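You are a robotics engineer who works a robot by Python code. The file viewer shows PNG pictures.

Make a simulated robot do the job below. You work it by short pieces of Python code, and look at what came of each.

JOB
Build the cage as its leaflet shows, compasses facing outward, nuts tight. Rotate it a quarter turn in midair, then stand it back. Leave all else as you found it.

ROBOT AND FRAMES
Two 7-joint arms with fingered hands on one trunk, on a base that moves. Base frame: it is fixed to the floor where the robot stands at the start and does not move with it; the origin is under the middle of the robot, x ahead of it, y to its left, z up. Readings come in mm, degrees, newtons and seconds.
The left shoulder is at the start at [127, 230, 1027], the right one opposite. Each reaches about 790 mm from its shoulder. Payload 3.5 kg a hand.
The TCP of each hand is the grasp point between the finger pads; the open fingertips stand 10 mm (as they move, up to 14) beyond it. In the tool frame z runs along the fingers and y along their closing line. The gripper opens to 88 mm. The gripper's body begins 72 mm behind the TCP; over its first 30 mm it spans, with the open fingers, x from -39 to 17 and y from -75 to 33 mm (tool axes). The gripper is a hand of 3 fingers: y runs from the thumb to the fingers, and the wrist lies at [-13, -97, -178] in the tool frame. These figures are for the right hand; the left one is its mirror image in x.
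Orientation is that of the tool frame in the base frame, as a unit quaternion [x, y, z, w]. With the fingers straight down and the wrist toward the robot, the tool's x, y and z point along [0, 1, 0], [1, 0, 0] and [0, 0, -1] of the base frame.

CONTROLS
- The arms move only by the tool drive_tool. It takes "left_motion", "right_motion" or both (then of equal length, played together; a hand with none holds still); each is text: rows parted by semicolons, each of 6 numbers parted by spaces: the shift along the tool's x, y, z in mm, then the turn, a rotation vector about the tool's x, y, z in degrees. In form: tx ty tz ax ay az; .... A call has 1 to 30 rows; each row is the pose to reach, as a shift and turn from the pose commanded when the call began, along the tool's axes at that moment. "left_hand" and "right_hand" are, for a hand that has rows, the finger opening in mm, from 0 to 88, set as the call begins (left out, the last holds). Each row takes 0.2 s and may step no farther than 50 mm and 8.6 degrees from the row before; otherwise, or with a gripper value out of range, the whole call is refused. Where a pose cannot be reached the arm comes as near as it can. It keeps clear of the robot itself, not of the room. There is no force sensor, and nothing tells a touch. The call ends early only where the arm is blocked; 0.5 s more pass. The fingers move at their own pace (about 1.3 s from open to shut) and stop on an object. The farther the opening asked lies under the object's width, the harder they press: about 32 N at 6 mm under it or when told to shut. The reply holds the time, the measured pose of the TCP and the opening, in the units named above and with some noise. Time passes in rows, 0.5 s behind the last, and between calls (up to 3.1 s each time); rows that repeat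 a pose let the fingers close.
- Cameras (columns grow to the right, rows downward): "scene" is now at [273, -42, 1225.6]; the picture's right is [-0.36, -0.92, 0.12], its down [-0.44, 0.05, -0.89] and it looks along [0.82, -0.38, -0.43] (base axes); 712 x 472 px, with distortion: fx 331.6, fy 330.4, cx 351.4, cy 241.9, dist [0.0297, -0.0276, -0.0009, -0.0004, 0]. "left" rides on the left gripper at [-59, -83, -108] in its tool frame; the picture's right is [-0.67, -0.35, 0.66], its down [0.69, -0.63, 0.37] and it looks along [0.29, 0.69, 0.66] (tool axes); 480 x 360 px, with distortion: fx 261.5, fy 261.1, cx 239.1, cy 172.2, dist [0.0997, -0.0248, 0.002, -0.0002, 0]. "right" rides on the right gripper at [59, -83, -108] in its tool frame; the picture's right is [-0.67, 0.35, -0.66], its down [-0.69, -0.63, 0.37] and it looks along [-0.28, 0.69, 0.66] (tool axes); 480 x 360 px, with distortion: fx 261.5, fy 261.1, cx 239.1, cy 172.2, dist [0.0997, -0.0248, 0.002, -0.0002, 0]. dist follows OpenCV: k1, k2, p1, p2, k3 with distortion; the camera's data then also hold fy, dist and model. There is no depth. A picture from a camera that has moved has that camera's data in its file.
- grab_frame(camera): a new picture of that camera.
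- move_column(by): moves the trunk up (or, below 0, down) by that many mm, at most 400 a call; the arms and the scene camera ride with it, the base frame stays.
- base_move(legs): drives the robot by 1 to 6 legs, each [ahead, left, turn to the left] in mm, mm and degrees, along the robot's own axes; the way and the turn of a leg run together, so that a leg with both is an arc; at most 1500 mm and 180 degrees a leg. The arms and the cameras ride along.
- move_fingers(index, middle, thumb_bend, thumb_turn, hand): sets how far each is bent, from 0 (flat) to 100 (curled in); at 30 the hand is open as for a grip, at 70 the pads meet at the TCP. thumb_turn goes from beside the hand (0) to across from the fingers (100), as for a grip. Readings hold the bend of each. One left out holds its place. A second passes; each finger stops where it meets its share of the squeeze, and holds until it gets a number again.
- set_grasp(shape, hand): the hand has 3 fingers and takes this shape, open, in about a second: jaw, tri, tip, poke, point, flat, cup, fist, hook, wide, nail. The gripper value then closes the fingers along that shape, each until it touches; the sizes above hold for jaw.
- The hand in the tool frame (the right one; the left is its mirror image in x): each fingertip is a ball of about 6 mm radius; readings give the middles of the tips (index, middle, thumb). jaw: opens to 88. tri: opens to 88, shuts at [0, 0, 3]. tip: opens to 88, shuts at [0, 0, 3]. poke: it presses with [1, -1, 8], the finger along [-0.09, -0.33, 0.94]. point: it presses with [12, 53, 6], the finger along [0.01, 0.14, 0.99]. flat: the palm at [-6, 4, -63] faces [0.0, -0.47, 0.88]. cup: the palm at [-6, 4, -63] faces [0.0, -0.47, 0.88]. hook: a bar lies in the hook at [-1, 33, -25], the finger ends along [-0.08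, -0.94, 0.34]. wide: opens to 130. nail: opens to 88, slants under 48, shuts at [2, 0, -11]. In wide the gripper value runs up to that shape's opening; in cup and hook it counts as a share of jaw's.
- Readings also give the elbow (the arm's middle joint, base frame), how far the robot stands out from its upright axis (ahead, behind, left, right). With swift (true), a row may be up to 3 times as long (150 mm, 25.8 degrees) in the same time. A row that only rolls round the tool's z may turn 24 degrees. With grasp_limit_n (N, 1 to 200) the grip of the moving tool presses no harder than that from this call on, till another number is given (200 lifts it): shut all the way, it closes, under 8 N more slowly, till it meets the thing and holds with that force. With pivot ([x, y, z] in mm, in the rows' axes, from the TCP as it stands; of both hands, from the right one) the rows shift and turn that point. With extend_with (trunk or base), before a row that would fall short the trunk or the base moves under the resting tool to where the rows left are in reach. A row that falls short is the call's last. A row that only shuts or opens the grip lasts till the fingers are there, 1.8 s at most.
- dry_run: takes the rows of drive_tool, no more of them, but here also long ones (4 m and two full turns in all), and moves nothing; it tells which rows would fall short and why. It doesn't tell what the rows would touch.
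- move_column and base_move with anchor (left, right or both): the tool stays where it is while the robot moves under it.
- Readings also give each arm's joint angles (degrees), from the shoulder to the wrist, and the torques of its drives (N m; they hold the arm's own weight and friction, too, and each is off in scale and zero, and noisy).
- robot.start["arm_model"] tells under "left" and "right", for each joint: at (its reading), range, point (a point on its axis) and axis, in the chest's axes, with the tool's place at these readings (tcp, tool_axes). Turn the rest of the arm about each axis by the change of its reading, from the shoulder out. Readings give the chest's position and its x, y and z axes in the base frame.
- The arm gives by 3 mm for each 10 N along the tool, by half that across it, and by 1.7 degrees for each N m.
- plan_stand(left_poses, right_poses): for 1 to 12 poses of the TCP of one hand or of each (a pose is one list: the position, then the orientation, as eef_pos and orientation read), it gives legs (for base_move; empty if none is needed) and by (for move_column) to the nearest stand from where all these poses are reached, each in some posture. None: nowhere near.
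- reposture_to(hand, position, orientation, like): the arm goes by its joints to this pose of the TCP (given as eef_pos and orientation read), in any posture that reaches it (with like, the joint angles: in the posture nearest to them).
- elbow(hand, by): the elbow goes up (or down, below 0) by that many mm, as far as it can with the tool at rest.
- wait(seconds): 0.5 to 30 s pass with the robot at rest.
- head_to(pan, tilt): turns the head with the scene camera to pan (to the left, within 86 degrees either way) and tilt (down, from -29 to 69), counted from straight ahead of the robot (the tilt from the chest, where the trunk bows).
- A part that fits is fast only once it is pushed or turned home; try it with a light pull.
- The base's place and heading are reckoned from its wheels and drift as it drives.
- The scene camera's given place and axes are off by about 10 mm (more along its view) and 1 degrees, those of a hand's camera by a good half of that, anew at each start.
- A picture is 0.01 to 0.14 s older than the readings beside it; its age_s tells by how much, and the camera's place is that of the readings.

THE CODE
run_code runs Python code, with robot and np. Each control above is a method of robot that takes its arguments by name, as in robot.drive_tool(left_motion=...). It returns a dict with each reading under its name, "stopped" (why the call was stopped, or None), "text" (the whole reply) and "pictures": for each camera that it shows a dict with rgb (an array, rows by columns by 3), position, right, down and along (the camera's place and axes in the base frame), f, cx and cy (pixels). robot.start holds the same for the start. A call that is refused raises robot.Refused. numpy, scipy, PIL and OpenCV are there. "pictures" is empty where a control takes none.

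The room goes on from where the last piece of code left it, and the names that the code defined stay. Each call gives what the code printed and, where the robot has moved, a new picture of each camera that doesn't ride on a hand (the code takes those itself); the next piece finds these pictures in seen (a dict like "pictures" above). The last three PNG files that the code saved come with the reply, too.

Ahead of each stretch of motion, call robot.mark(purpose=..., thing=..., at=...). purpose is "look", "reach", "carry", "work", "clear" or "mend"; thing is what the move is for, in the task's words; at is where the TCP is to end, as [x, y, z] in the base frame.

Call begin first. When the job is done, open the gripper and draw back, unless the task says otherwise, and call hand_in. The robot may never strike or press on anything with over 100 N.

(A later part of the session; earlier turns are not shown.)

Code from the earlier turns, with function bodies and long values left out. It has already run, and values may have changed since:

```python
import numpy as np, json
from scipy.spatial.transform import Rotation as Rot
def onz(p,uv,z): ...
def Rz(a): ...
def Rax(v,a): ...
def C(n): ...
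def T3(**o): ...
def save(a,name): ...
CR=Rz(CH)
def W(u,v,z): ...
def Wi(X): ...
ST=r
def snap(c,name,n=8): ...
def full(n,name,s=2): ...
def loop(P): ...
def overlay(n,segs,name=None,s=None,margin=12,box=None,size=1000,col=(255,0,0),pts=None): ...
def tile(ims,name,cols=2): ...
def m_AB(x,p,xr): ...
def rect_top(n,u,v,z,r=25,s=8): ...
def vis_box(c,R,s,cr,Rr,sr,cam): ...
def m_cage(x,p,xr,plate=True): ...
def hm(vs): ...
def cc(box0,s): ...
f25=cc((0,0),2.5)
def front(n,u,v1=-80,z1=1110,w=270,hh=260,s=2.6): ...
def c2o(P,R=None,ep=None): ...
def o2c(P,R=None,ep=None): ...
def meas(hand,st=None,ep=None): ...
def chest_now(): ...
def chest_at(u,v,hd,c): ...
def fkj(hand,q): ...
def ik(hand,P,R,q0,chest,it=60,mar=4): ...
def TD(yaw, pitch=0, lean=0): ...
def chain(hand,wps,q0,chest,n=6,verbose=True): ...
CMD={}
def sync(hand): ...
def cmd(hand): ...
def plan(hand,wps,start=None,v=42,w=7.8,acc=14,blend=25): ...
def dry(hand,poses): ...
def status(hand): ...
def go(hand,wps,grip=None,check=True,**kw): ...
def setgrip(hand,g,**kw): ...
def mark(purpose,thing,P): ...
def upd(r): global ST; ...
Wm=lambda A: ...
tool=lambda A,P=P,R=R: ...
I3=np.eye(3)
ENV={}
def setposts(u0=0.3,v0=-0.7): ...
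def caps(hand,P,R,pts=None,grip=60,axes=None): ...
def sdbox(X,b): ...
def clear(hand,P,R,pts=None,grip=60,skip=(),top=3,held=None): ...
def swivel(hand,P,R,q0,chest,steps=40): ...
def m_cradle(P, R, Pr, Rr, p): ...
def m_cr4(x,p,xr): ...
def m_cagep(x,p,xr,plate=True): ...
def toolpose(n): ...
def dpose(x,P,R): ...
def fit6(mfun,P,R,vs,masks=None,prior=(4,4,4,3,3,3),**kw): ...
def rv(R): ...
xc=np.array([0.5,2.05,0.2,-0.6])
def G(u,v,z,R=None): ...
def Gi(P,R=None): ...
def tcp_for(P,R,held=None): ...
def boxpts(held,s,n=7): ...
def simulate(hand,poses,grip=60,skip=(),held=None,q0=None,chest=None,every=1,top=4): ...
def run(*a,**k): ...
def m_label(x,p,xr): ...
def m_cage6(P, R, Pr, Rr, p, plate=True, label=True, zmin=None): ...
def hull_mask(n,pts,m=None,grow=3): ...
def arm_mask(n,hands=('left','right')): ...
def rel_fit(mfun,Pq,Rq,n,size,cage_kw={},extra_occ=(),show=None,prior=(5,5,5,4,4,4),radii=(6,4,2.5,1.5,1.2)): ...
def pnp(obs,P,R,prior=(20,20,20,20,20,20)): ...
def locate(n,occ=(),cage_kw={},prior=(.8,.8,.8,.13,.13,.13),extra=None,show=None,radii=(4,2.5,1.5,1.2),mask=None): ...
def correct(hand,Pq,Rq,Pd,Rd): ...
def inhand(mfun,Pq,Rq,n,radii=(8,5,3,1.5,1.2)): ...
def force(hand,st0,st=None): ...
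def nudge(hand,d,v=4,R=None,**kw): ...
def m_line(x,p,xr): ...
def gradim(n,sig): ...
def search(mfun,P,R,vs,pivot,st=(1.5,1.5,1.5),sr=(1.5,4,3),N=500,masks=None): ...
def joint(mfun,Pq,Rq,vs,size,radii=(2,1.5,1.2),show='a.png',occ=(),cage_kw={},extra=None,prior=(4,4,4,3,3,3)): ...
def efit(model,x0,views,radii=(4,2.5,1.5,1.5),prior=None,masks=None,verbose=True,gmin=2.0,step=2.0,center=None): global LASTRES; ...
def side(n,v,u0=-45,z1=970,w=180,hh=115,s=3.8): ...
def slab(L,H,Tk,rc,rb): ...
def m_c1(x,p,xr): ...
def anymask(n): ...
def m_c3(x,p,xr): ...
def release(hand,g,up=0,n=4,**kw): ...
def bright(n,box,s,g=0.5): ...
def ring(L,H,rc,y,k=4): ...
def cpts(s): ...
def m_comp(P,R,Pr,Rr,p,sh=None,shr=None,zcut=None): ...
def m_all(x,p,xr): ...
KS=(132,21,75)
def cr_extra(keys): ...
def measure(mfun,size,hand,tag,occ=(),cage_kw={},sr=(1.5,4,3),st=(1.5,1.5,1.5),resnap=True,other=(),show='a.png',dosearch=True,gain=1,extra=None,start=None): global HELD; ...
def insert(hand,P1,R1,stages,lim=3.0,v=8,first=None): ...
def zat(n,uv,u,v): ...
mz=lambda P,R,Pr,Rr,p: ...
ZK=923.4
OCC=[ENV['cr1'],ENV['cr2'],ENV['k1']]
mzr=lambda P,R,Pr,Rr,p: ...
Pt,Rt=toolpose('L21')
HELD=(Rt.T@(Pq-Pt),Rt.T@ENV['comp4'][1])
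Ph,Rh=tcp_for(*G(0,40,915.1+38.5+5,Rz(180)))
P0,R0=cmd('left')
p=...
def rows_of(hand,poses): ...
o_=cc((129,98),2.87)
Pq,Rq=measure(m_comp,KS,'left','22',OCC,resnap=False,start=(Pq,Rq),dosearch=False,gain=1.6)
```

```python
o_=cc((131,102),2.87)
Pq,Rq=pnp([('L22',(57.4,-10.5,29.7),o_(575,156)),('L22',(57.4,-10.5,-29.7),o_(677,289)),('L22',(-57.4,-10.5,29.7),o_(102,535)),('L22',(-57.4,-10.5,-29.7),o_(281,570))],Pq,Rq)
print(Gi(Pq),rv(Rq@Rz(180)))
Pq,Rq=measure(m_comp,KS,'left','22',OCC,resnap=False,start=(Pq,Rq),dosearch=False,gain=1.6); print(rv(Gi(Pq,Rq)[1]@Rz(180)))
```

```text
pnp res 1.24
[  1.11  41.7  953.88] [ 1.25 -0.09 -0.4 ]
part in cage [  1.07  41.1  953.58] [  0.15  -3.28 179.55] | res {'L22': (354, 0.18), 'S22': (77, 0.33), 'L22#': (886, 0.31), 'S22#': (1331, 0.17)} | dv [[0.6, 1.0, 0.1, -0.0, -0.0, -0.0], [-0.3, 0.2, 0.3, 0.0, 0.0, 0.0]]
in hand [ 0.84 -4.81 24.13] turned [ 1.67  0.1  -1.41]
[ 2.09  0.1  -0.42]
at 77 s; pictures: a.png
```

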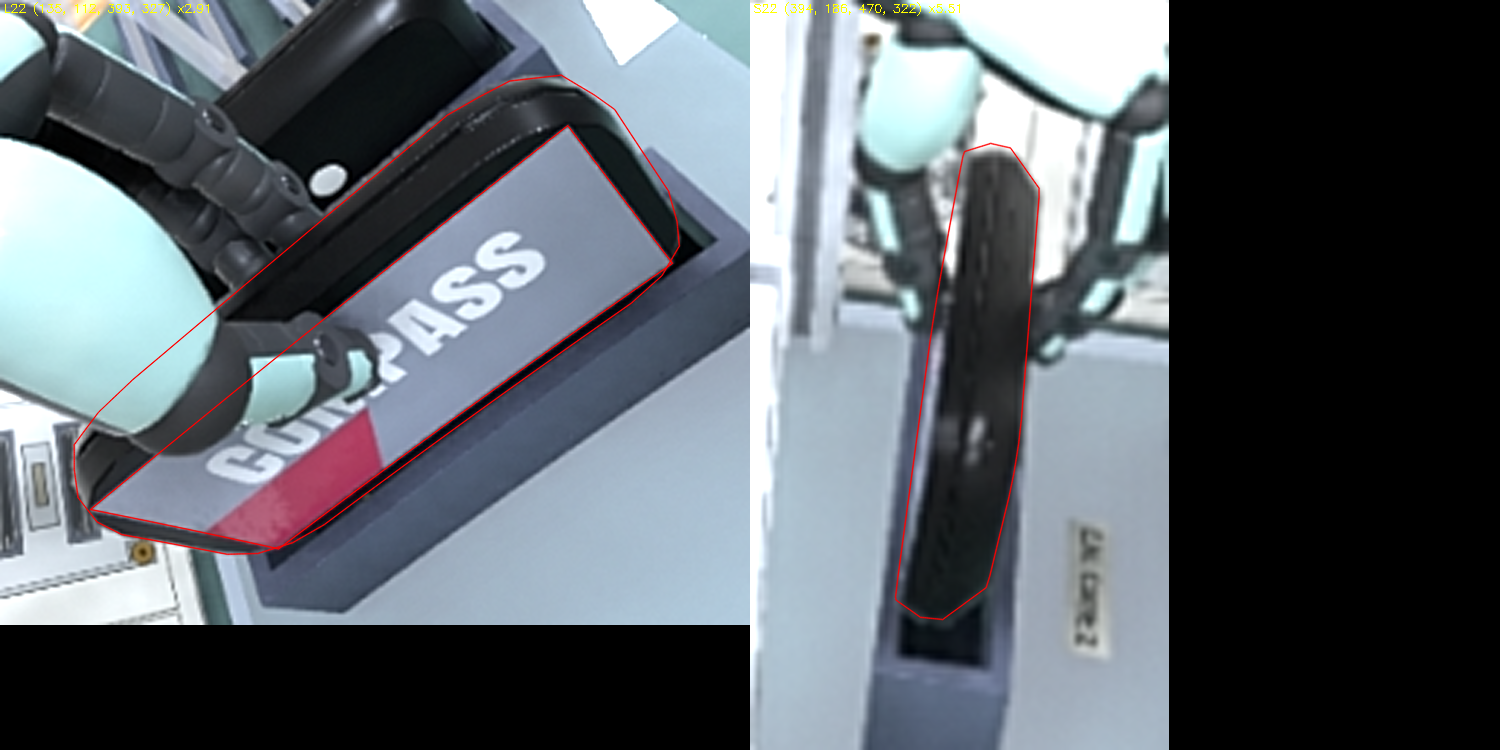

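```python
P1,R1=correct('left',Pq,Rq,*G(0.7,39.6,955,Rz(180)))
mark('work','compass 2',P1-[0,0,34])
insert('left',P1,R1,[12,34])
Pq,Rq=measure(mz,KS,'left','23',OCC,gain=1.6,sr=(1.5,1.5,1.5),st=(1,1,1)); print(rv(Gi(Pq,Rq)[1]@Rz(180)))
```

```text
down 12: give [ 2.08  0.83 -0.84] F [-0.66 -0.48  0.51]
  down 34: give [1.85 0.55 3.76] F [-1.87 -1.53 -8.07]
search [ 0.35 -0.36  0.32 -0.76 -0.04 -0.05] 0.877
part in cage [  0.3   40.6  924.97] [   0.13   -0.31 -179.74] | res {'L23': (244, 0.18), 'S23': (27, 0.18), 'L23#': (906, 0.27), 'S23#': (1234, 0.17)} | dv [[-0.6, 0.2, -0.4, 0.0, -0.1, -0.0], [-0.2, 0.2, 0.5, 0.0, 0.0, -0.0]]
in hand [ 0.81 -4.8  23.32] turned [ 0.01 -0.13 -0.16]
[-0.2  -0.08  0.26]
at 80 s; pictures: scene, a.png
```

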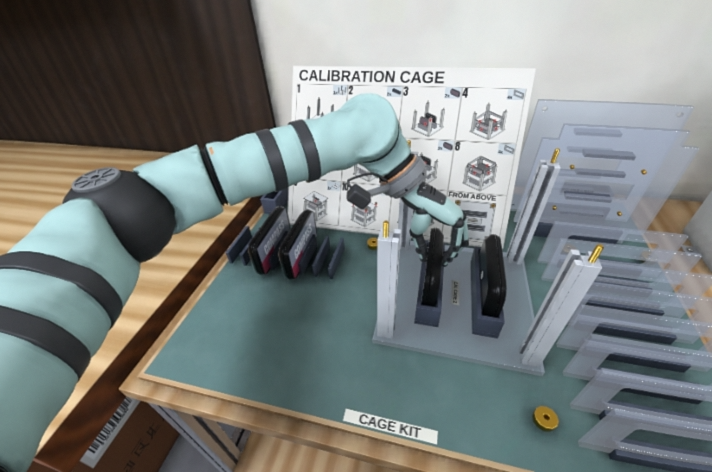

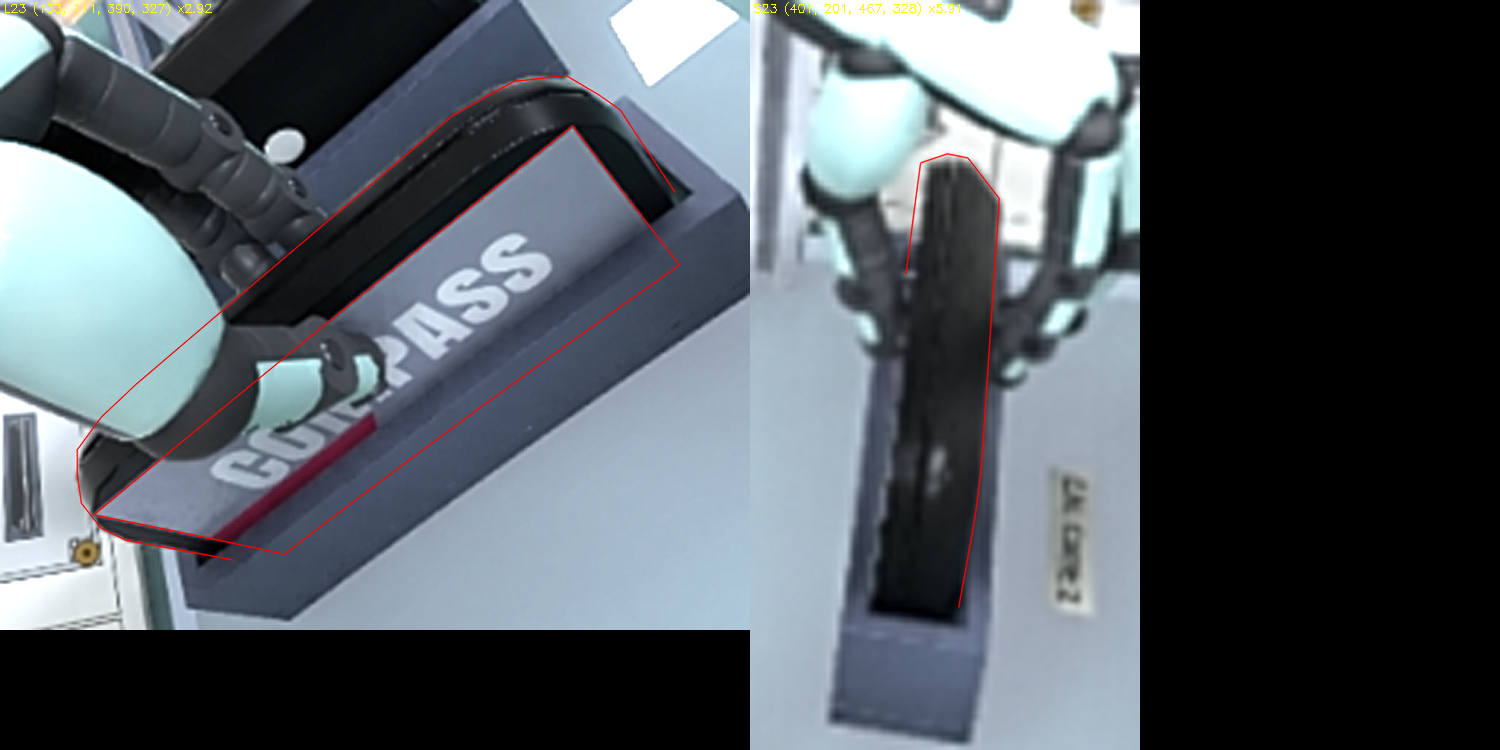

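```python
ENV['k2']=(G(0.3,40.3,ZK),Rz(xc[2]),np.array([132,21,77])); OCC=[ENV[k] for k in('cr1','cr2','k1','k2')]
WSH=np.array([178,88,6,118,46,0.])   # width,height,thick, cut-out w,h, z offset ; width along y, thickness along x
def m_win(P,R,Pr,Rr,p,sh=None,shr=None,cut=True,zcut=None):
    sh=WSH if sh is None else sh; shr=WSH if shr is None else shr
    out=vis_box(W(*P),CR@R,(sh[2],sh[0],sh[1]),W(*Pr),CR@Rr,(shr[2],shr[0],shr[1]),p['position'])
    if cut:
        d=Rr.T@(Wi(p['position'])-Pr); sx=np.sign(d[0]); f=lambda x,y,z:W(*(P+R@np.array([x,y,z]))); a,b=sh[3]/2,sh[4]/2
        for s in(-1,1):
            # the edge of the cut-out that bounds the free view
            xs_=-sx if s*(d[2]-s*shr[4]/2)<0 else sx; out.append((f(xs_*sh[2]/2,-a+8,sh[5]+s*b),f(xs_*sh[2]/2,a-8,sh[5]+s*b)))
            xs_=-sx if s*(d[1]-s*shr[3]/2)<0 else sx; out.append((f(xs_*sh[2]/2,s*a,sh[5]-b+8),f(xs_*sh[2]/2,s*a,sh[5]+b-8)))
    return out
def m_w1(x,p,xr): return m_win(np.array([x[0],x[1],x[2]]),Rz(x[3]),np.array(xr[:3]),Rz(xr[3]),p,x[4:],xr[4:])
vs=['S3','R3','R2','S0','S13','S2','L4']
xw=efit(m_w1,np.r_[-185,-225,911,0.2,WSH],vs,masks={n:anymask(n) for n in vs},radii=(4,3,2,1.5,1.2),prior=[4,4,2,1,3,2,1,6,6,3])
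tile([overlay(n,m_w1(xw,C(n),xw),size=700) for n in['S3','R3','S13','R2']],'a.png')
ch=chest_now(); q=ST['right_joint angles']
for c in(80,160):
    ch=chest_now() if c==80 else chest_at(-559,22,0,c); print('col',c)
    chain('right',[([109,-225,950],TD(0)),([94,0,1150],TD(0)),([94,0,955],TD(0)),([0,94,1150],TD(90)),([0,94,955],TD(90)),([0,-94,1150],TD(90)),([0,-94,955],TD(90)),([-94,0,1150],TD(0)),([-94,0,955],TD(0))],q,ch)
```

```text
fit [-184.4  -224.22  910.11    0.1   177.27   86.18    6.04  124.2    48.37    0.5 ] +- [0.05 0.11 0.15 0.04 0.23 0.24 0.07 0.33 0.25 0.16] {'S3': (297, 0.08), 'R3': (254, 0.15), 'R2': (197, 0.21), 'S0': (286, 0.19), 'S13': (208, 0.17), 'S2': (187, 0.21), 'L4': (216, 0.2)}
col 80
[ 109 -225  950] q [ 86.  61. -63.  82.  87. -77.  66.] err 0.0 0.0 worst 0.0 elbow [-227. -395. 1111.] wrist [  12. -238. 1128.]
[  94    0 1150] q [ 117.   31.  -63.   55.  103. -106.   82.] err 0.0 0.0 worst 0.0 elbow [-183. -208. 1219.] wrist [  -3.  -13. 1328.]
[ 94   0 955] q [ 97.  32. -69.  73.  83. -91.  91.] err 0.0 0.0 worst 0.0 elbow [-167. -248. 1114.] wrist [  -3.  -13. 1133.]
[   0   94 1150] q [ 110.   17.  -30.   45.  128. -118.    4.] err 0.0 0.0 worst 0.0 elbow [-176. -158. 1175.] wrist [  13.   -3. 1328.]
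[  0  94 955] q [  84.   17.  -37.   66.  111. -100.   -5.] err 0.0 0.0 worst 0.0 elbow [-174. -199. 1036.] wrist [  13.   -3. 1133.]
[   0  -94 1150] q [ 100.   46.  -37.   65.  151. -124.    3.] err 0.0 0.0 worst 0.0 elbow [-188. -315. 1163.] wrist [  13. -191. 1328.]
[  0 -94 955] q [  74.   44.  -35.   81.  129. -105.  -11.] err 0.0 0.0 worst 0.0 elbow [-207. -347. 1034.] wrist [  13. -191. 1133.]
[ -94    0 1150] q [ 133.   52.  -79.  106.  125. -106.  118.] err 0.0 0.0 worst 0.0 elbow [-243. -294. 1302.] wrist [-191.  -13. 1328.]
[-94   0 955] q [114.  46. -89. 121.  94. -97. 134.] err 0.0 0.0 worst 0.0 elbow [-191. -290. 1207.] wrist [-191.  -13. 1133.]
col 160
[ 109 -225  950] q [ 74.  50. -65.  68.  78. -66.  58.] err 0.0 0.0 worst 0.0 elbow [-244. -367. 1150.] wrist [  12. -238. 1128.]
[  94    0 1150] q [103.  26. -61.  54.  91. -97.  78.] err 0.0 0.0 worst 0.0 elbow [-202. -206. 1253.] wrist [  -3.  -13. 1328.]
[ 94   0 955] q [ 84.  22. -66.  59.  70. -80.  81.] err 0.0 0.0 worst 0.0 elbow [-202. -219. 1143.] wrist [  -3.  -13. 1133.]
[   0   94 1150] q [  97.   13.  -32.   43.  119. -109.   -8.] err 0.0 0.0 worst 0.0 elbow [-202. -158. 1216.] wrist [  13.   -3. 1328.]
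[  0  94 955] q [ 75.   9. -35.  49. 102. -92. -23.] err 0.0 0.0 worst 0.0 elbow [-218. -170. 1095.] wrist [  13.   -3. 1133.]
[   0  -94 1150] q [  85.   39.  -33.   63.  139. -119.   -6.] err 0.0 0.0 worst 0.0 elbow [-213. -307. 1193.] wrist [  13. -191. 1328.]
[  0 -94 955] q [  63.   33.  -31.   68.  117. -103.  -24.] err 0.0 0.0 worst 0.0 elbow [-241. -311. 1073.] wrist [  13. -191. 1133.]
[ -94    0 1150] q [ 114.   47.  -77.  109.  109. -103.  120.] err 0.0 0.0 worst 0.0 elbow [-238. -296. 1328.] wrist [-191.  -13. 1328.]
[-94   0 955] q [ 90.  39. -84. 113.  78. -99. 129.] err 0.0 0.0 worst 0.0 elbow [-208. -293. 1193.] wrist [-191.  -13. 1133.]
at 80 s; pictures: a.png
```

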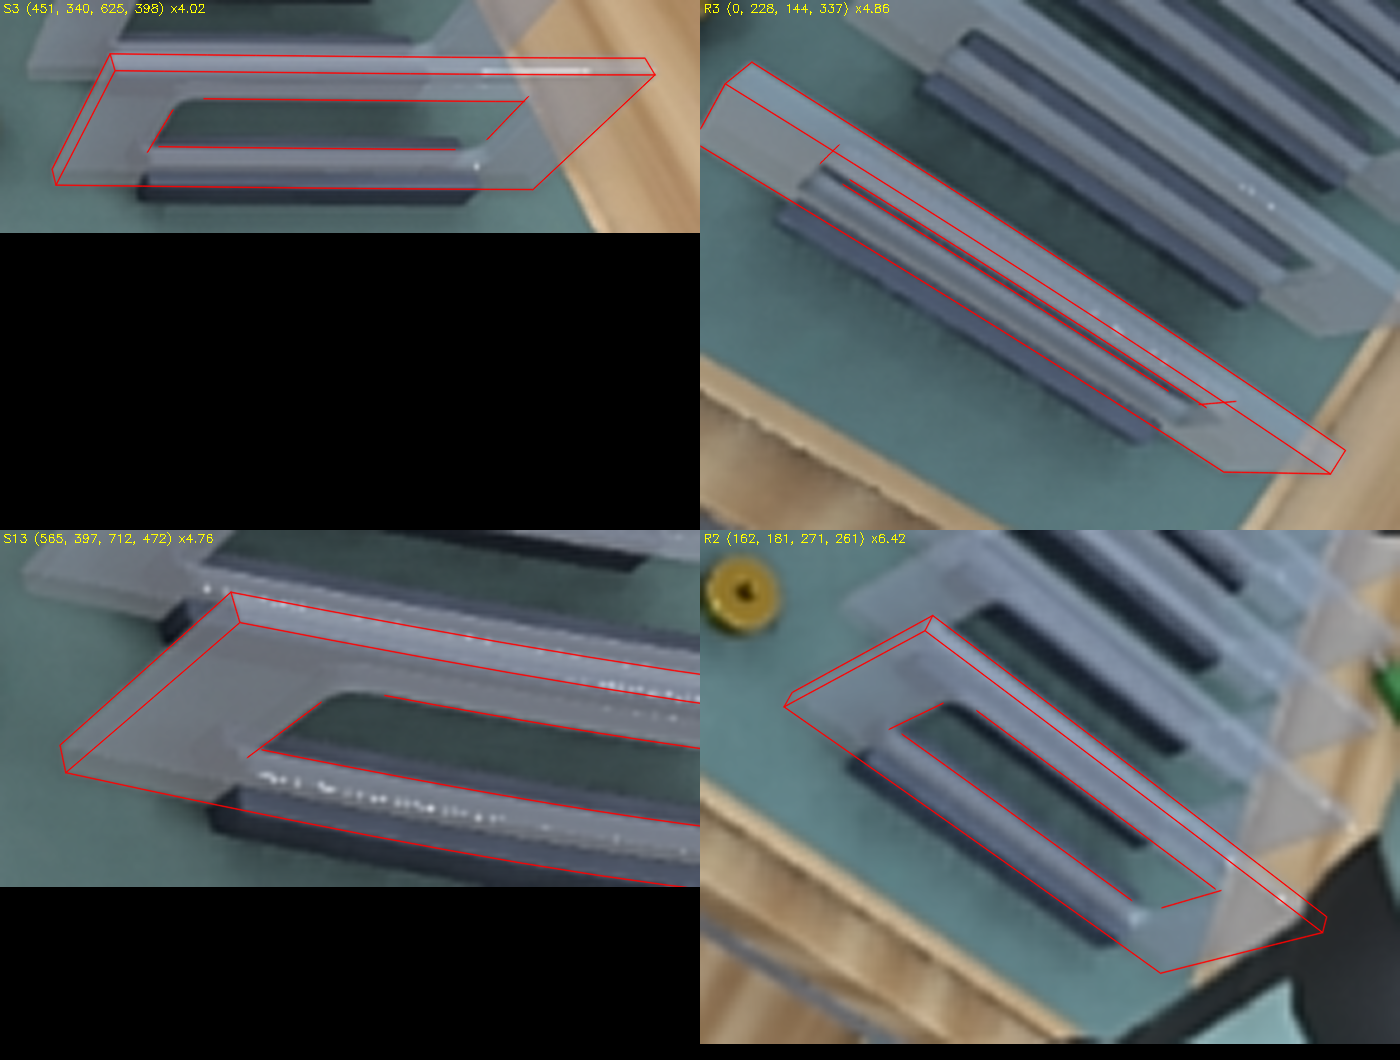

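```python
WSH=np.array([177.4,86.8,6,124.2,48.4,0.]); WS=(6,177.4,86.8)
def m_wtop(x,p,xr):
    P=np.array([x[0],x[1],x[2]]); R=Rz(x[3]); return loop([W(*(P+R@np.array([a*3,b*88.7,0]))) for a,b in((1,1),(1,-1),(-1,-1),(-1,1))])
XW=[]
for i in range(8):
    vs=['R3','S3','R2']; x=efit(m_wtop,[-184.4+42*i,-224.2,953.3,0.1],vs,masks={n:anymask(n) for n in vs},radii=(2,1.5),prior=[2,2,.2,.5],verbose=False); XW.append(x); print(i+1,x,LASTRES)
    ENV[f'win{i+1}']=(np.array([x[0],x[1],910.1]),I3,np.array(WS))
ENV['deck']=(np.array([191,-203.5,972]),I3,np.array([8,210,210])); ENV['lid']=(np.array([262,-203.5,978]),I3,np.array([8,222,222]))
mark('clear','compass 2',[-20,240,1060])
release('left',36,up=3.5,n=3)
P0,R0=cmd('left'); pl=plan('left',[(P0+[0,0,65],R0),([-10,150,1040],None),([-20,260,1060],TD(-80))])
simulate('left',pl,36,skip=('k2',)); assert dry('left',pl)
gW=np.array([XW[7][0]+1.5,XW[7][1]+1,947]); RW=TD(0.1)
pr=plan('right',[(gW+[-10,0,80],RW),(gW+[0,0,30],RW,25)],blend=40); simulate('right',pr,26); assert dry('right',pr)
mark('reach','window 1',gW)
run(left=pl,right=pr,rg=26)
snap('right','R24');snap('scene','S24');snap('left','L24')
w8=(ENV['win8'][0],Rz(XW[7][3]))
overlay('R24',m_win(*w8,*w8,C('R24')),'a.png',box=(0,0,480,360),s=2.5); full('L24','b.png'); print(ST['right_fingertips'])
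```

```text
1 [-184.32 -224.3   953.1     0.16] {'R3': (112, 0.06), 'S3': (112, 0.24), 'R2': (73, 0.25)}
2 [-142.37 -224.05  953.36    0.05] {'R3': (110, 0.13), 'S3': (109, 0.13), 'R2': (77, 0.12)}
3 [-100.18 -223.76  953.2     0.14] {'R3': (108, 0.13), 'S3': (105, 0.25), 'R2': (78, 0.25)}
4 [ -58.21 -223.75  953.18    0.21] {'R3': (104, 0.24), 'S3': (101, 0.21), 'R2': (48, 0.19)}
5 [ -16.11 -223.37  953.14    0.22] {'R3': (100, 0.13), 'S3': (95, 0.09), 'R2': (28, 0.19)}
6 [  25.61 -223.36  953.31    0.13] {'R3': (96, 0.14), 'S3': (90, 0.12), 'R2': (24, 0.63)}
7 [  67.95 -222.99  953.29   -0.06] {'R3': (86, 0.13), 'S3': (63, 0.12), 'R2': (32, 0.34)}
8 [ 109.78 -222.69  953.22   -0.16] {'R3': (87, 0.13), 'S3': (77, 0.49), 'R2': (39, 0.49)}
t=81.4 left at [  2.83  38.94 946.8 ] meas-cmd [ 1.28  0.01 -0.24] [-0.2   0.2   0.22] grip 34.8 q [ 94.  42. -69.  73. 142. -78. -21.] elbow [-174.  345. 1109.]
sim 10 rows, ik err 0.0 q [ 94.  76. -63.  86. 154. -92. -20.] elbow [-274.  483. 1171.] [(26, 'cam', 'postFL', 0), (29, 'neck', 'postBL', 0), (32, 'mid0', 'k1', 0), (33, 'thumb1', 'cr2', 0)]
dry left 10 every row is in reach
sim 12 rows, ik err 0.0 q [ 85.  60. -57.  81.  89. -84.  66.] elbow [-222. -391. 1110.] [(18, 'thumb1', 'win8', 11), (22, 'thumb1', 'win7', 11), (40, 'mid0', 'deck', 11), (46, 'idx1', 'win8', 9)]
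dry right 12 every row is in reach
t=84.9 left at [ -18.84  261.85 1060.1 ] meas-cmd [1.16 1.85 0.1 ] [-0.11 -0.12 -0.09] grip 36.7 q [ 95.  77. -63.  87. 155. -92. -20.] elbow [-275.  485. 1174.]
t=84.9 right at [ 111.73 -221.92  977.8 ] meas-cmd [ 0.45 -0.23  0.8 ] [-0.08  0.09 -0.06] grip 25.1 q [ 86.  61. -57.  83.  89. -84.  67.] elbow [-227. -393. 1113.]
[[4.8, 19.6, 3.2], [-9.0, 18.4, 3.5], [-0.9, -19.7, 2.7]]
at 85 s; pictures: scene, a.png, b.png
```

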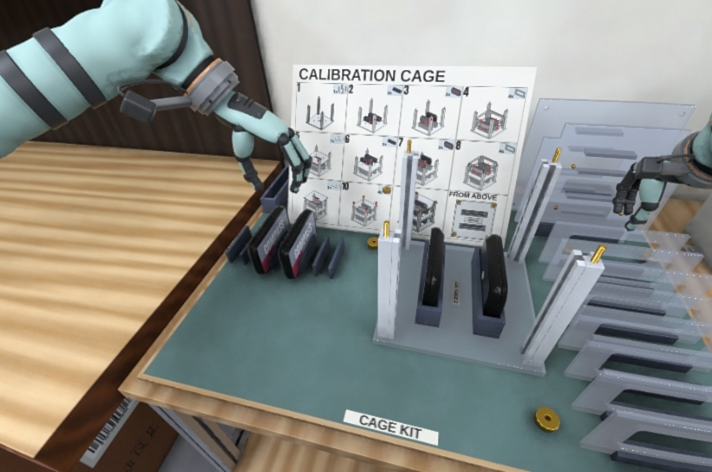

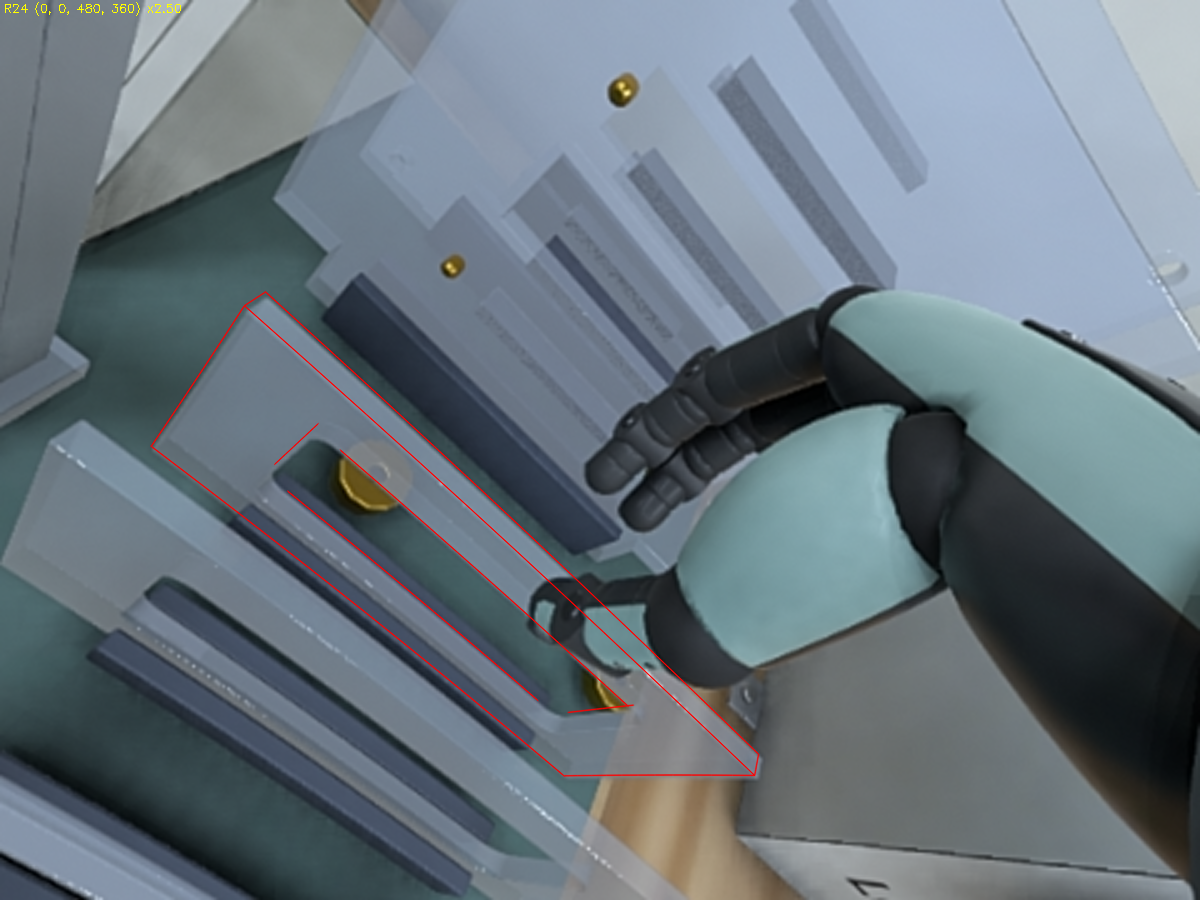

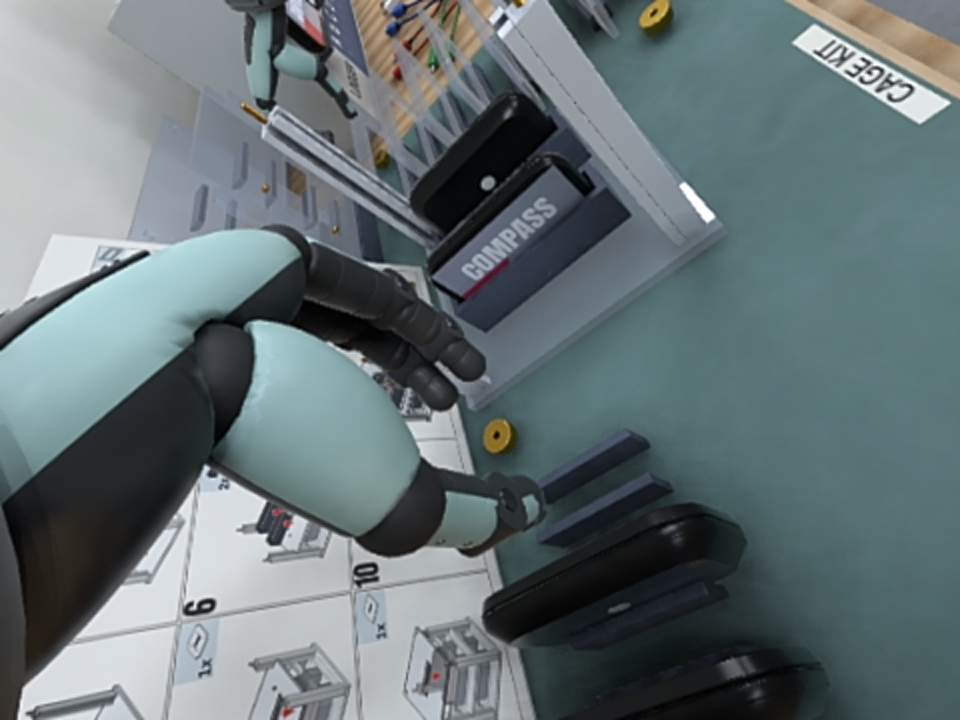

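```python
p=C('R24'); print([Wi(onz(p,f25(*uv),867)) for uv in[(85,243),(305,143),(410,85)]])
Pq,Rq=fit6(m_win,*w8,['R24'],{'R24':arm_mask('R24')},radii=(3,2,1.5),prior=(2,2,1,.3,.5,.5))
Pt,Rt=toolpose('R24'); print(Pq,rv(Rq),Rt.T@(Pq-Pt))
save(bright('R24',(0,0,240,140),5.5,0.8),'a.png')
tile([overlay('S2',[],box=(150,60,215,135),s=9),overlay('S1',[],box=(275,115,335,190),s=9),overlay('S3',[],box=(395,170,470,250),s=8),overlay('R3',[],box=(145,40,215,115),s=9)],'b.png')
save(overlay('L24',[],box=(0,220,300,360),s=4.5),'c.png')
```

```text
[array([142.6, -78.7, 867. ]), array([238.39, -79.64, 867.  ]), array([317.1, -77.4, 867. ])]
fit [-0.8  -1.1   0.48  0.24 -0.01  0.33] +- [0.08 0.05 0.17 0.08 0.06 0.06] {'R24': (459, 0.13)}
[ 108.98 -223.79  910.58] [ 0.24 -0.01  0.16] [-2.23 -1.71 67.01]
at 85 s; pictures: a.png, b.png, c.png
```

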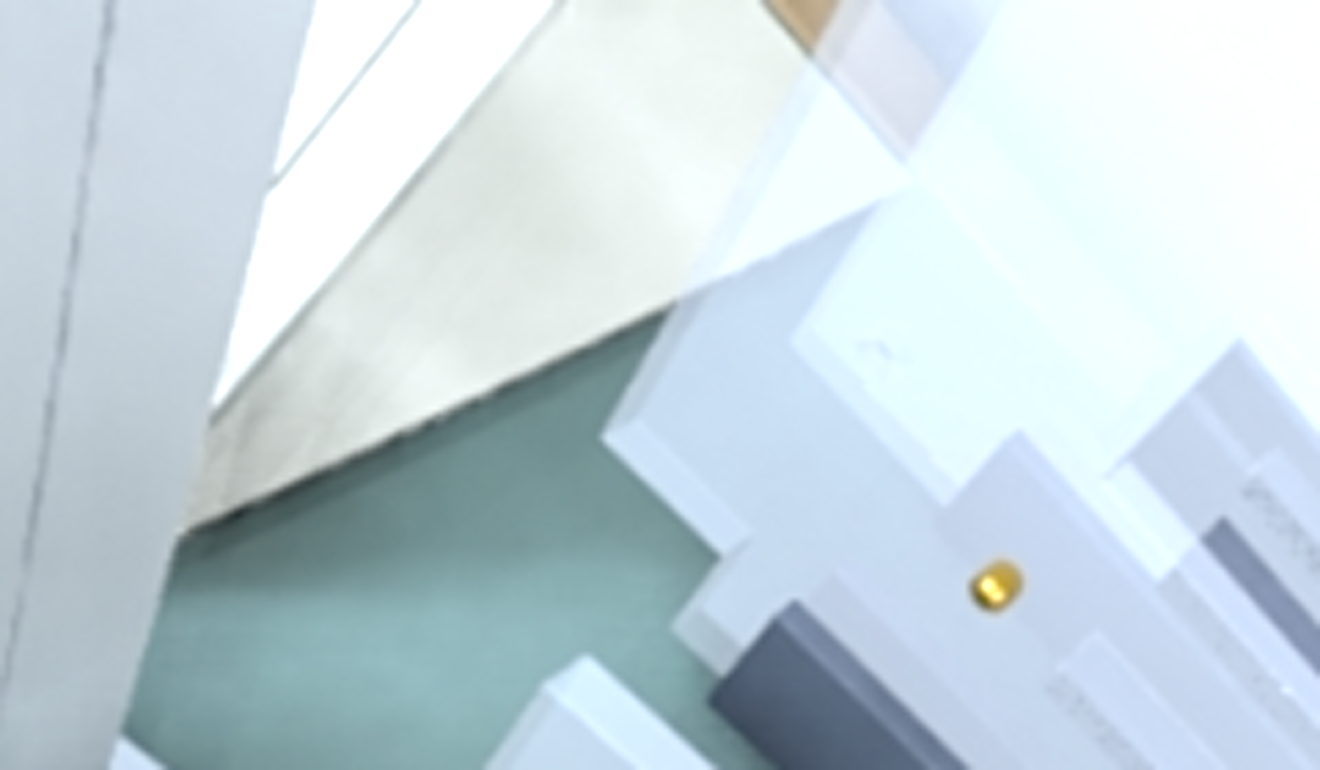

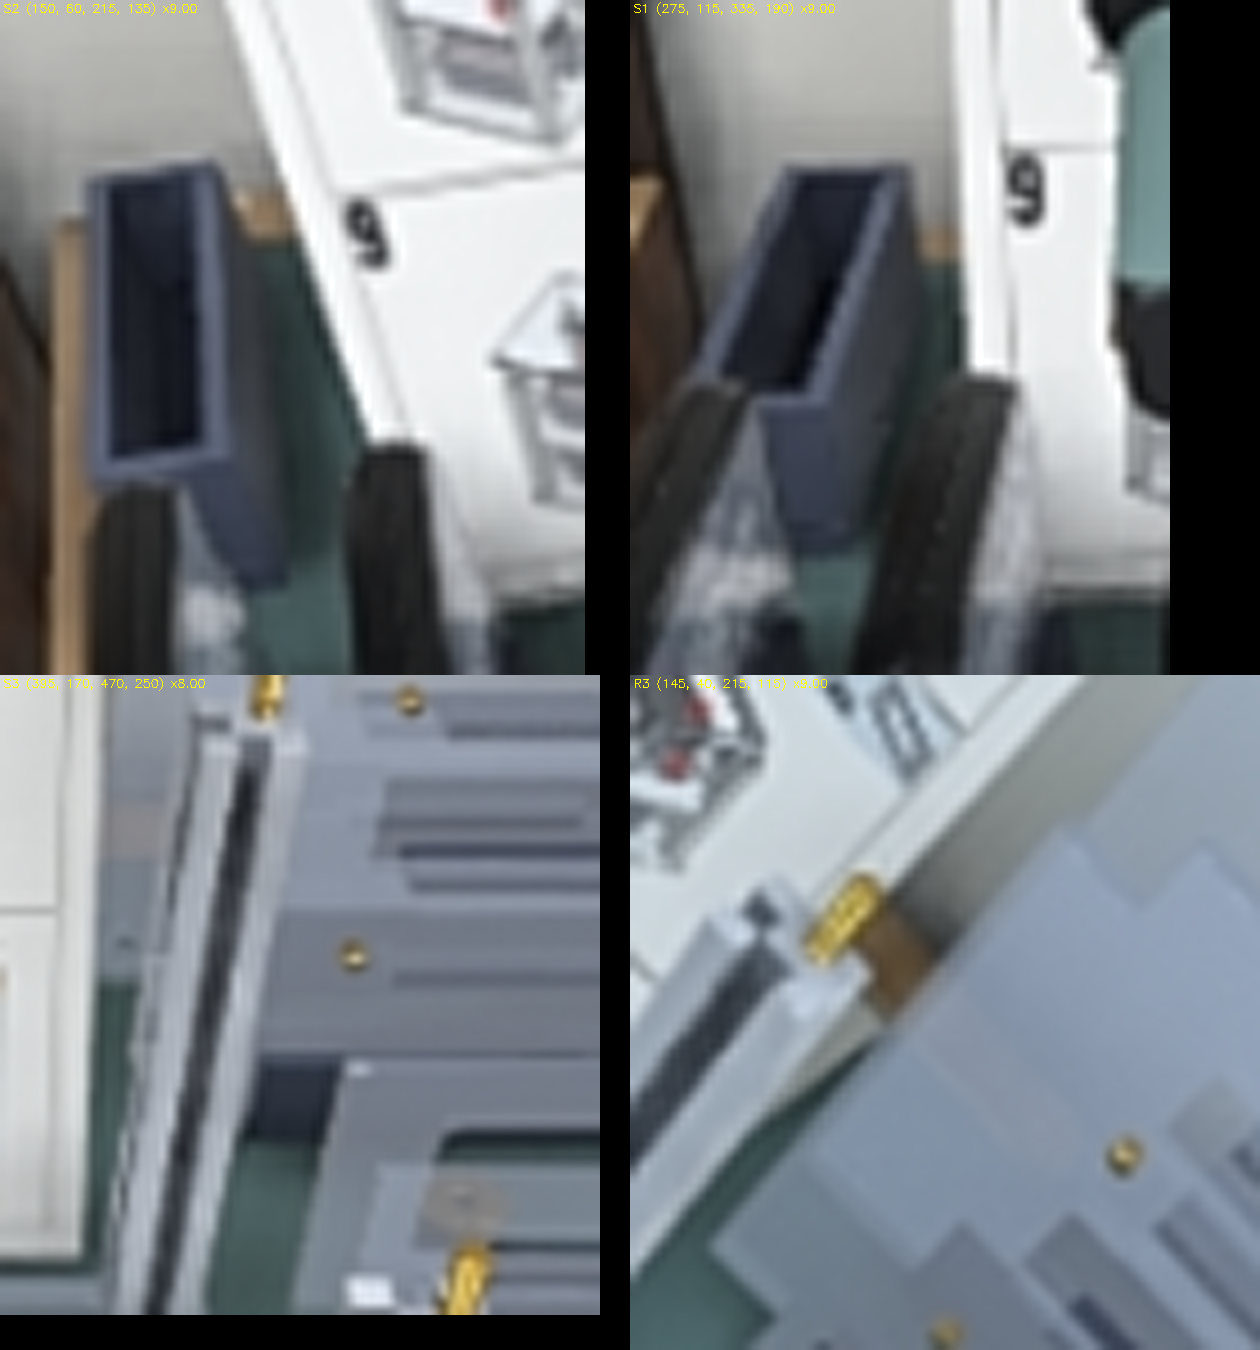

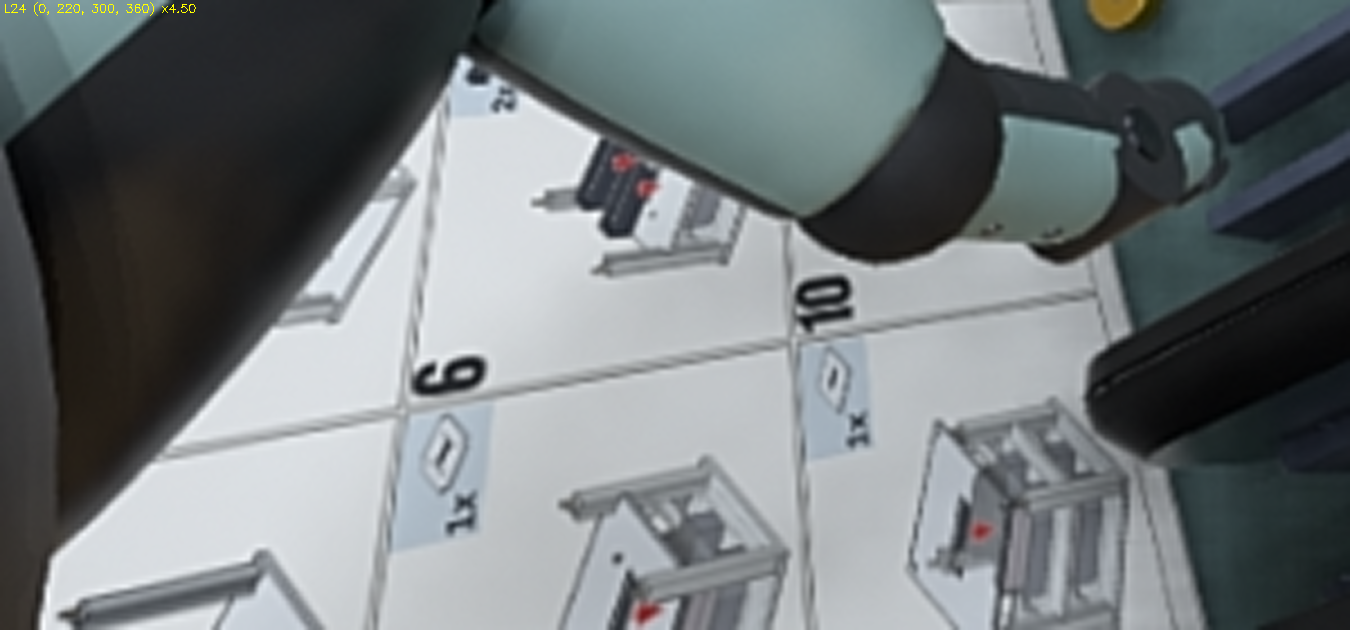

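```python
ENV['leaffoot']=(np.array([222,131,869]),I3,np.array([192,420,4])); ENV['leaflet']=(np.array([199,131.5,1003]),Rax([0,1,0],30.3),np.array([4,420,302]))
nudge('right',[0,0,-31],v=15)
setgrip('right',0,grasp_limit_n=20); print(ST['right_fingertips'],ST['right_bend'])
snap('right','R25'); Pt,Rt=toolpose('R25')
Pq,Rq=fit6(m_win,Pq,Rq,['R25'],{'R25':arm_mask('R25')},radii=(4,3,2,1.5),prior=(2,2,1,.5,1,1)); HELD=(Rt.T@(Pq-Pt),Rt.T@Rq); print(HELD[0],rv(Rq))
overlay('R25',m_win(Pq,Rq,Pq,Rq,C('R25')),'b.png')
ENV.pop('win8')
ZH=1059.5+43.4
Ph,Rh=tcp_for(*G(94.05,0,ZH+6,I3)); P0,R0=cmd('right')
p=plan('right',[(P0+[0,0,30],R0,15),([100,P0[1],1180],None),([Ph[0],Ph[1]-5,1180],Rh),(Ph,Rh,15)],blend=25)
simulate('right',p,8,skip=('table','base'),held=boxpts(HELD,WS),top=6); assert dry('right',p)
mark('carry','window 1',Ph); run(right=p); print(ST['right_fingertips'],ST['right_bend'])
Pq,Rq=measure(m_win,WS,'right','26',OCC,sr=(3,3,3))
```

```text
t=86.0 right at [ 111.07 -223.25  946.7 ] meas-cmd [-0.21 -1.56  0.7 ] [ 0.01  0.16 -0.06] grip 25.1 q [ 83.  60. -58.  83.  86. -81.  66.] elbow [-226. -394. 1097.]
t=87.5 right at [ 111.2  -223.06  946.8 ] meas-cmd [-0.09 -1.37  0.8 ] [-0.08  0.09 -0.06] grip 0.0 q [ 83.  60. -58.  83.  86. -81.  66.] elbow [-225. -394. 1099.]
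[[4.9, 5.1, 3.3], [-9.8, 4.9, 3.8], [-0.3, -8.0, 3.5]] [70.0, 70.0, 70.0, 100.0]
fit [ 1.49  0.31  1.27  0.01  0.21 -0.35] +- [0.08 0.05 0.12 0.07 0.06 0.06] {'R25': (518, 0.13)}
[-2.4  -2.22 36.67] [ 0.26  0.2  -0.19]
sim 17 rows, ik err 0.0 q [ 118.   30.  -63.   55.  103. -106.   82.] elbow [-180. -205. 1217.] [(5, 'held', 'postBL', 16), (5, 'held', 'postBR', 16), (5, 'held', 'studBL', 16), (5, 'held', 'studBR', 15), (22, 'thumb1', 'win7', 0), (33, 'held', 'win7', 3)]
dry right 17 every row is in reach
t=92.0 right at [  96.4     3.46 1145.  ] meas-cmd [-0.33 -1.46  0.04] [0.03 0.06 0.24] grip 0.0 q [ 117.   31.  -62.   58.  102. -107.   84.] elbow [-183. -210. 1217.]
[[3.8, 5.3, 3.0], [-8.8, 3.9, 2.9], [-0.3, -8.0, 3.5]] [70.0, 71.0, 70.0, 100.0]
search [ 0.44 -0.21 -0.09  0.18  1.19 -7.48] 0.652
part in cage [  93.87    0.36 1108.01] [-0.    1.34 -7.59] | res {'R26': (510, 0.2), 'S26': (281, 0.26), 'R26#': (816, 0.18), 'S26#': (1446, 0.17)} | dv [[-0.0, 0.2, 0.2, -0.0, 0.1, -0.1], [-0.4, 0.2, 0.2, 0.0, 0.0, -0.0]]
in hand [-1.94 -2.25 37.37] turned [ 1.4  -0.14  7.76]
at 92 s; pictures: scene, b.png, a.png
```

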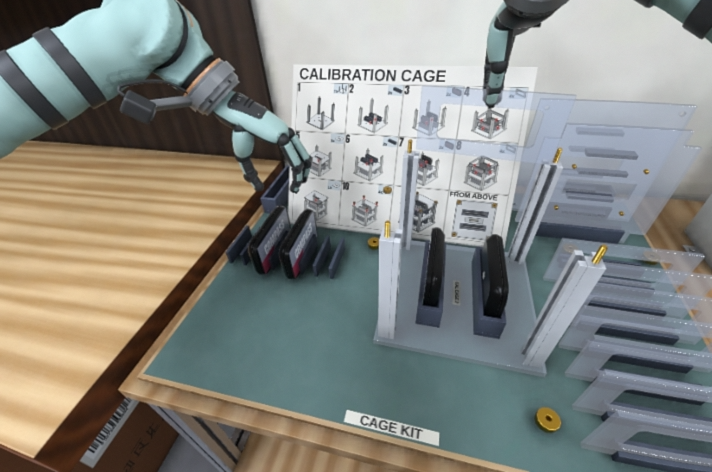

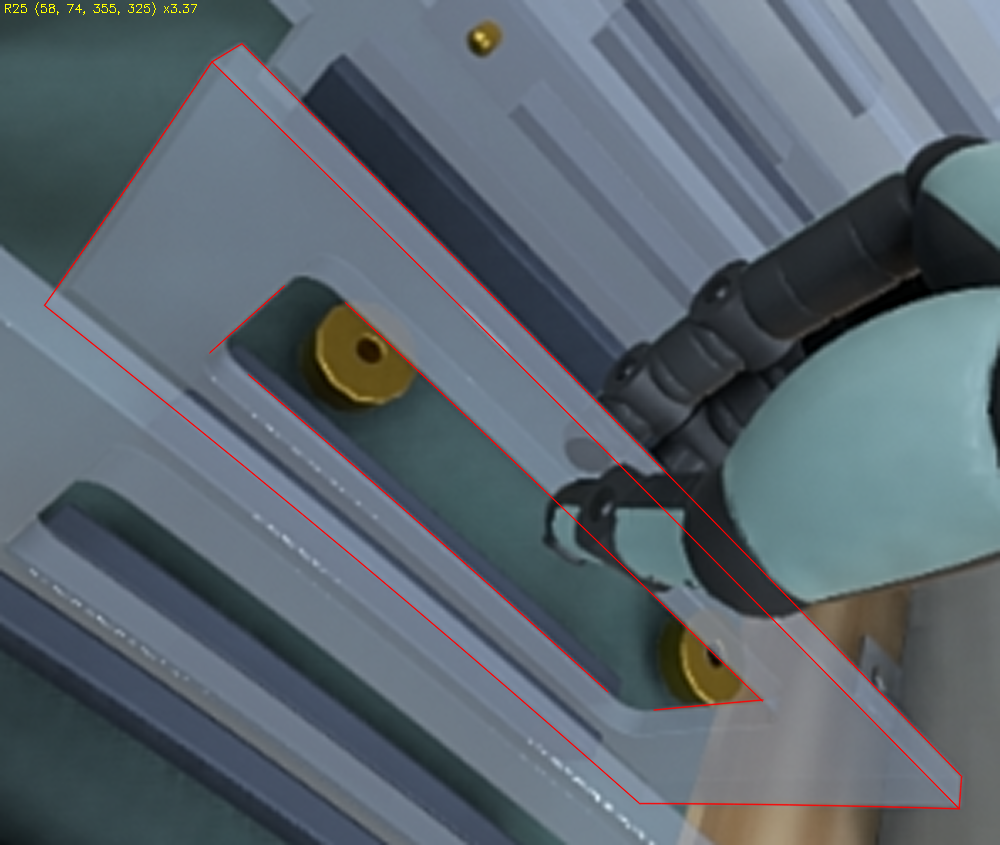

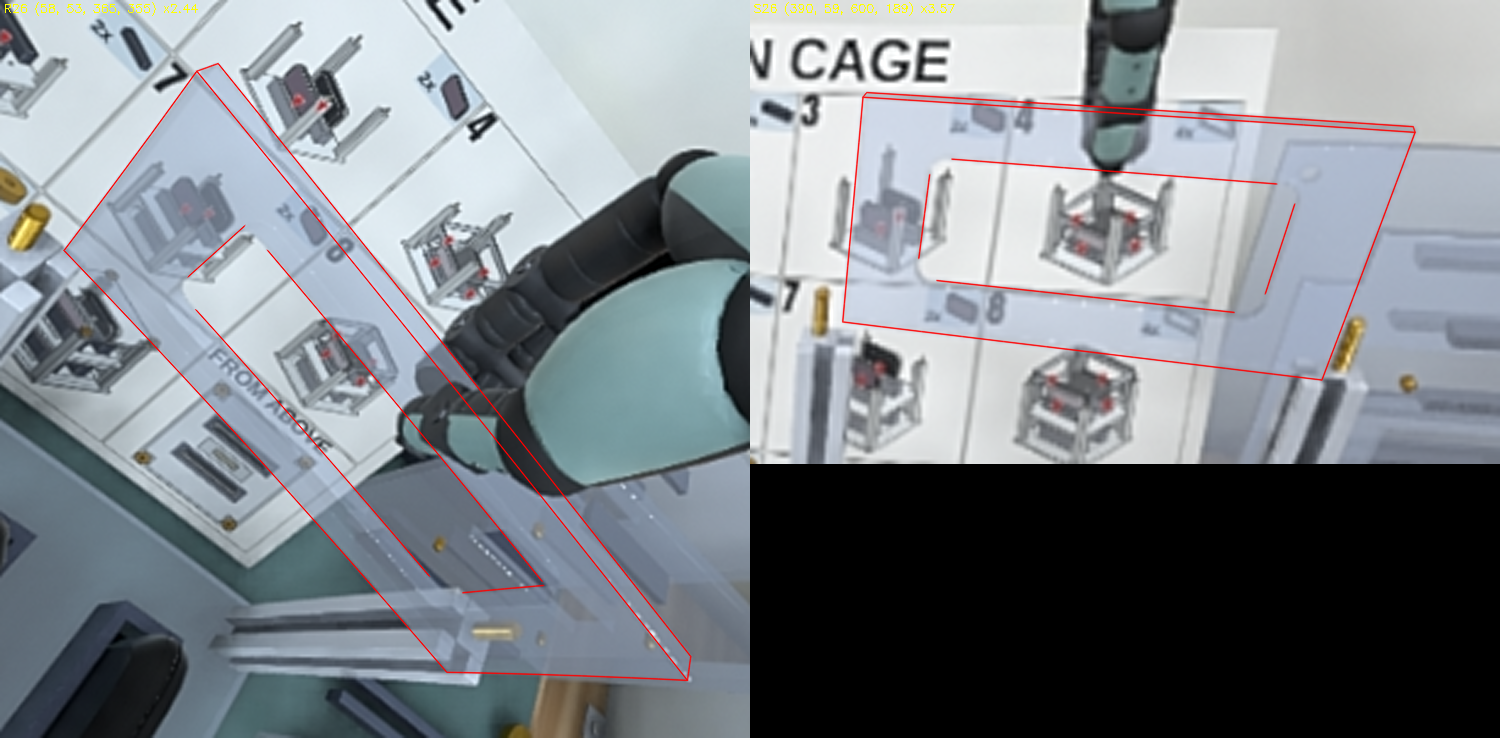

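```python
P1,R1=correct('right',Pq,Rq,*G(94.05,0,ZH+3,I3))
go('right',[(P1,R1)],w=3,v=10); print(ST['right_fingertips'],ST['right_bend'])
Pq,Rq=measure(m_win,WS,'right','27',OCC,sr=(2,2,3),st=(1,1,1))
def corners(Pq,Rq):
    Pr,Rr=Gi(Pq,Rq); print('bottom ends',[np.round(Pr+Rr@[0,s*88.7,-43.4],2).tolist() for s in(1,-1)])
corners(Pq,Rq)
```

```text
dry right 3 every row is in reach
t=93.1 right at [  95.82    4.54 1143.9 ] meas-cmd [ 0.09 -0.25  1.01] [ 0.02  0.36 -0.1 ] grip 0.0 q [ 115.   33.  -59.   61.  101. -104.   76.] elbow [-179. -223. 1209.]
[[5.1, 5.5, 2.8], [-7.9, 5.0, 3.9], [-0.3, -8.0, 3.5]] [71.0, 70.0, 70.0, 100.0]
search [ 0.29  1.1  -0.09  1.65 -0.62  5.7 ] 0.571
part in cage [  94.48    1.9  1107.08] [ 2.29 -1.01  6.26] | res {'R27': (497, 0.18), 'S27': (311, 0.22), 'R27#': (1078, 0.17), 'S27#': (1423, 0.17)} | dv [[-1.7, 0.2, 0.7, 0.1, -0.0, -0.0], [-0.4, 0.2, 0.1, 0.0, 0.0, -0.0]]
in hand [-0.69 -1.32 37.36] turned [-1.54  2.24 -6.5 ]
bottom ends [[85.45, 91.78, 1067.18], [104.84, -84.42, 1060.26]]
at 93 s; pictures: scene, a.png
```

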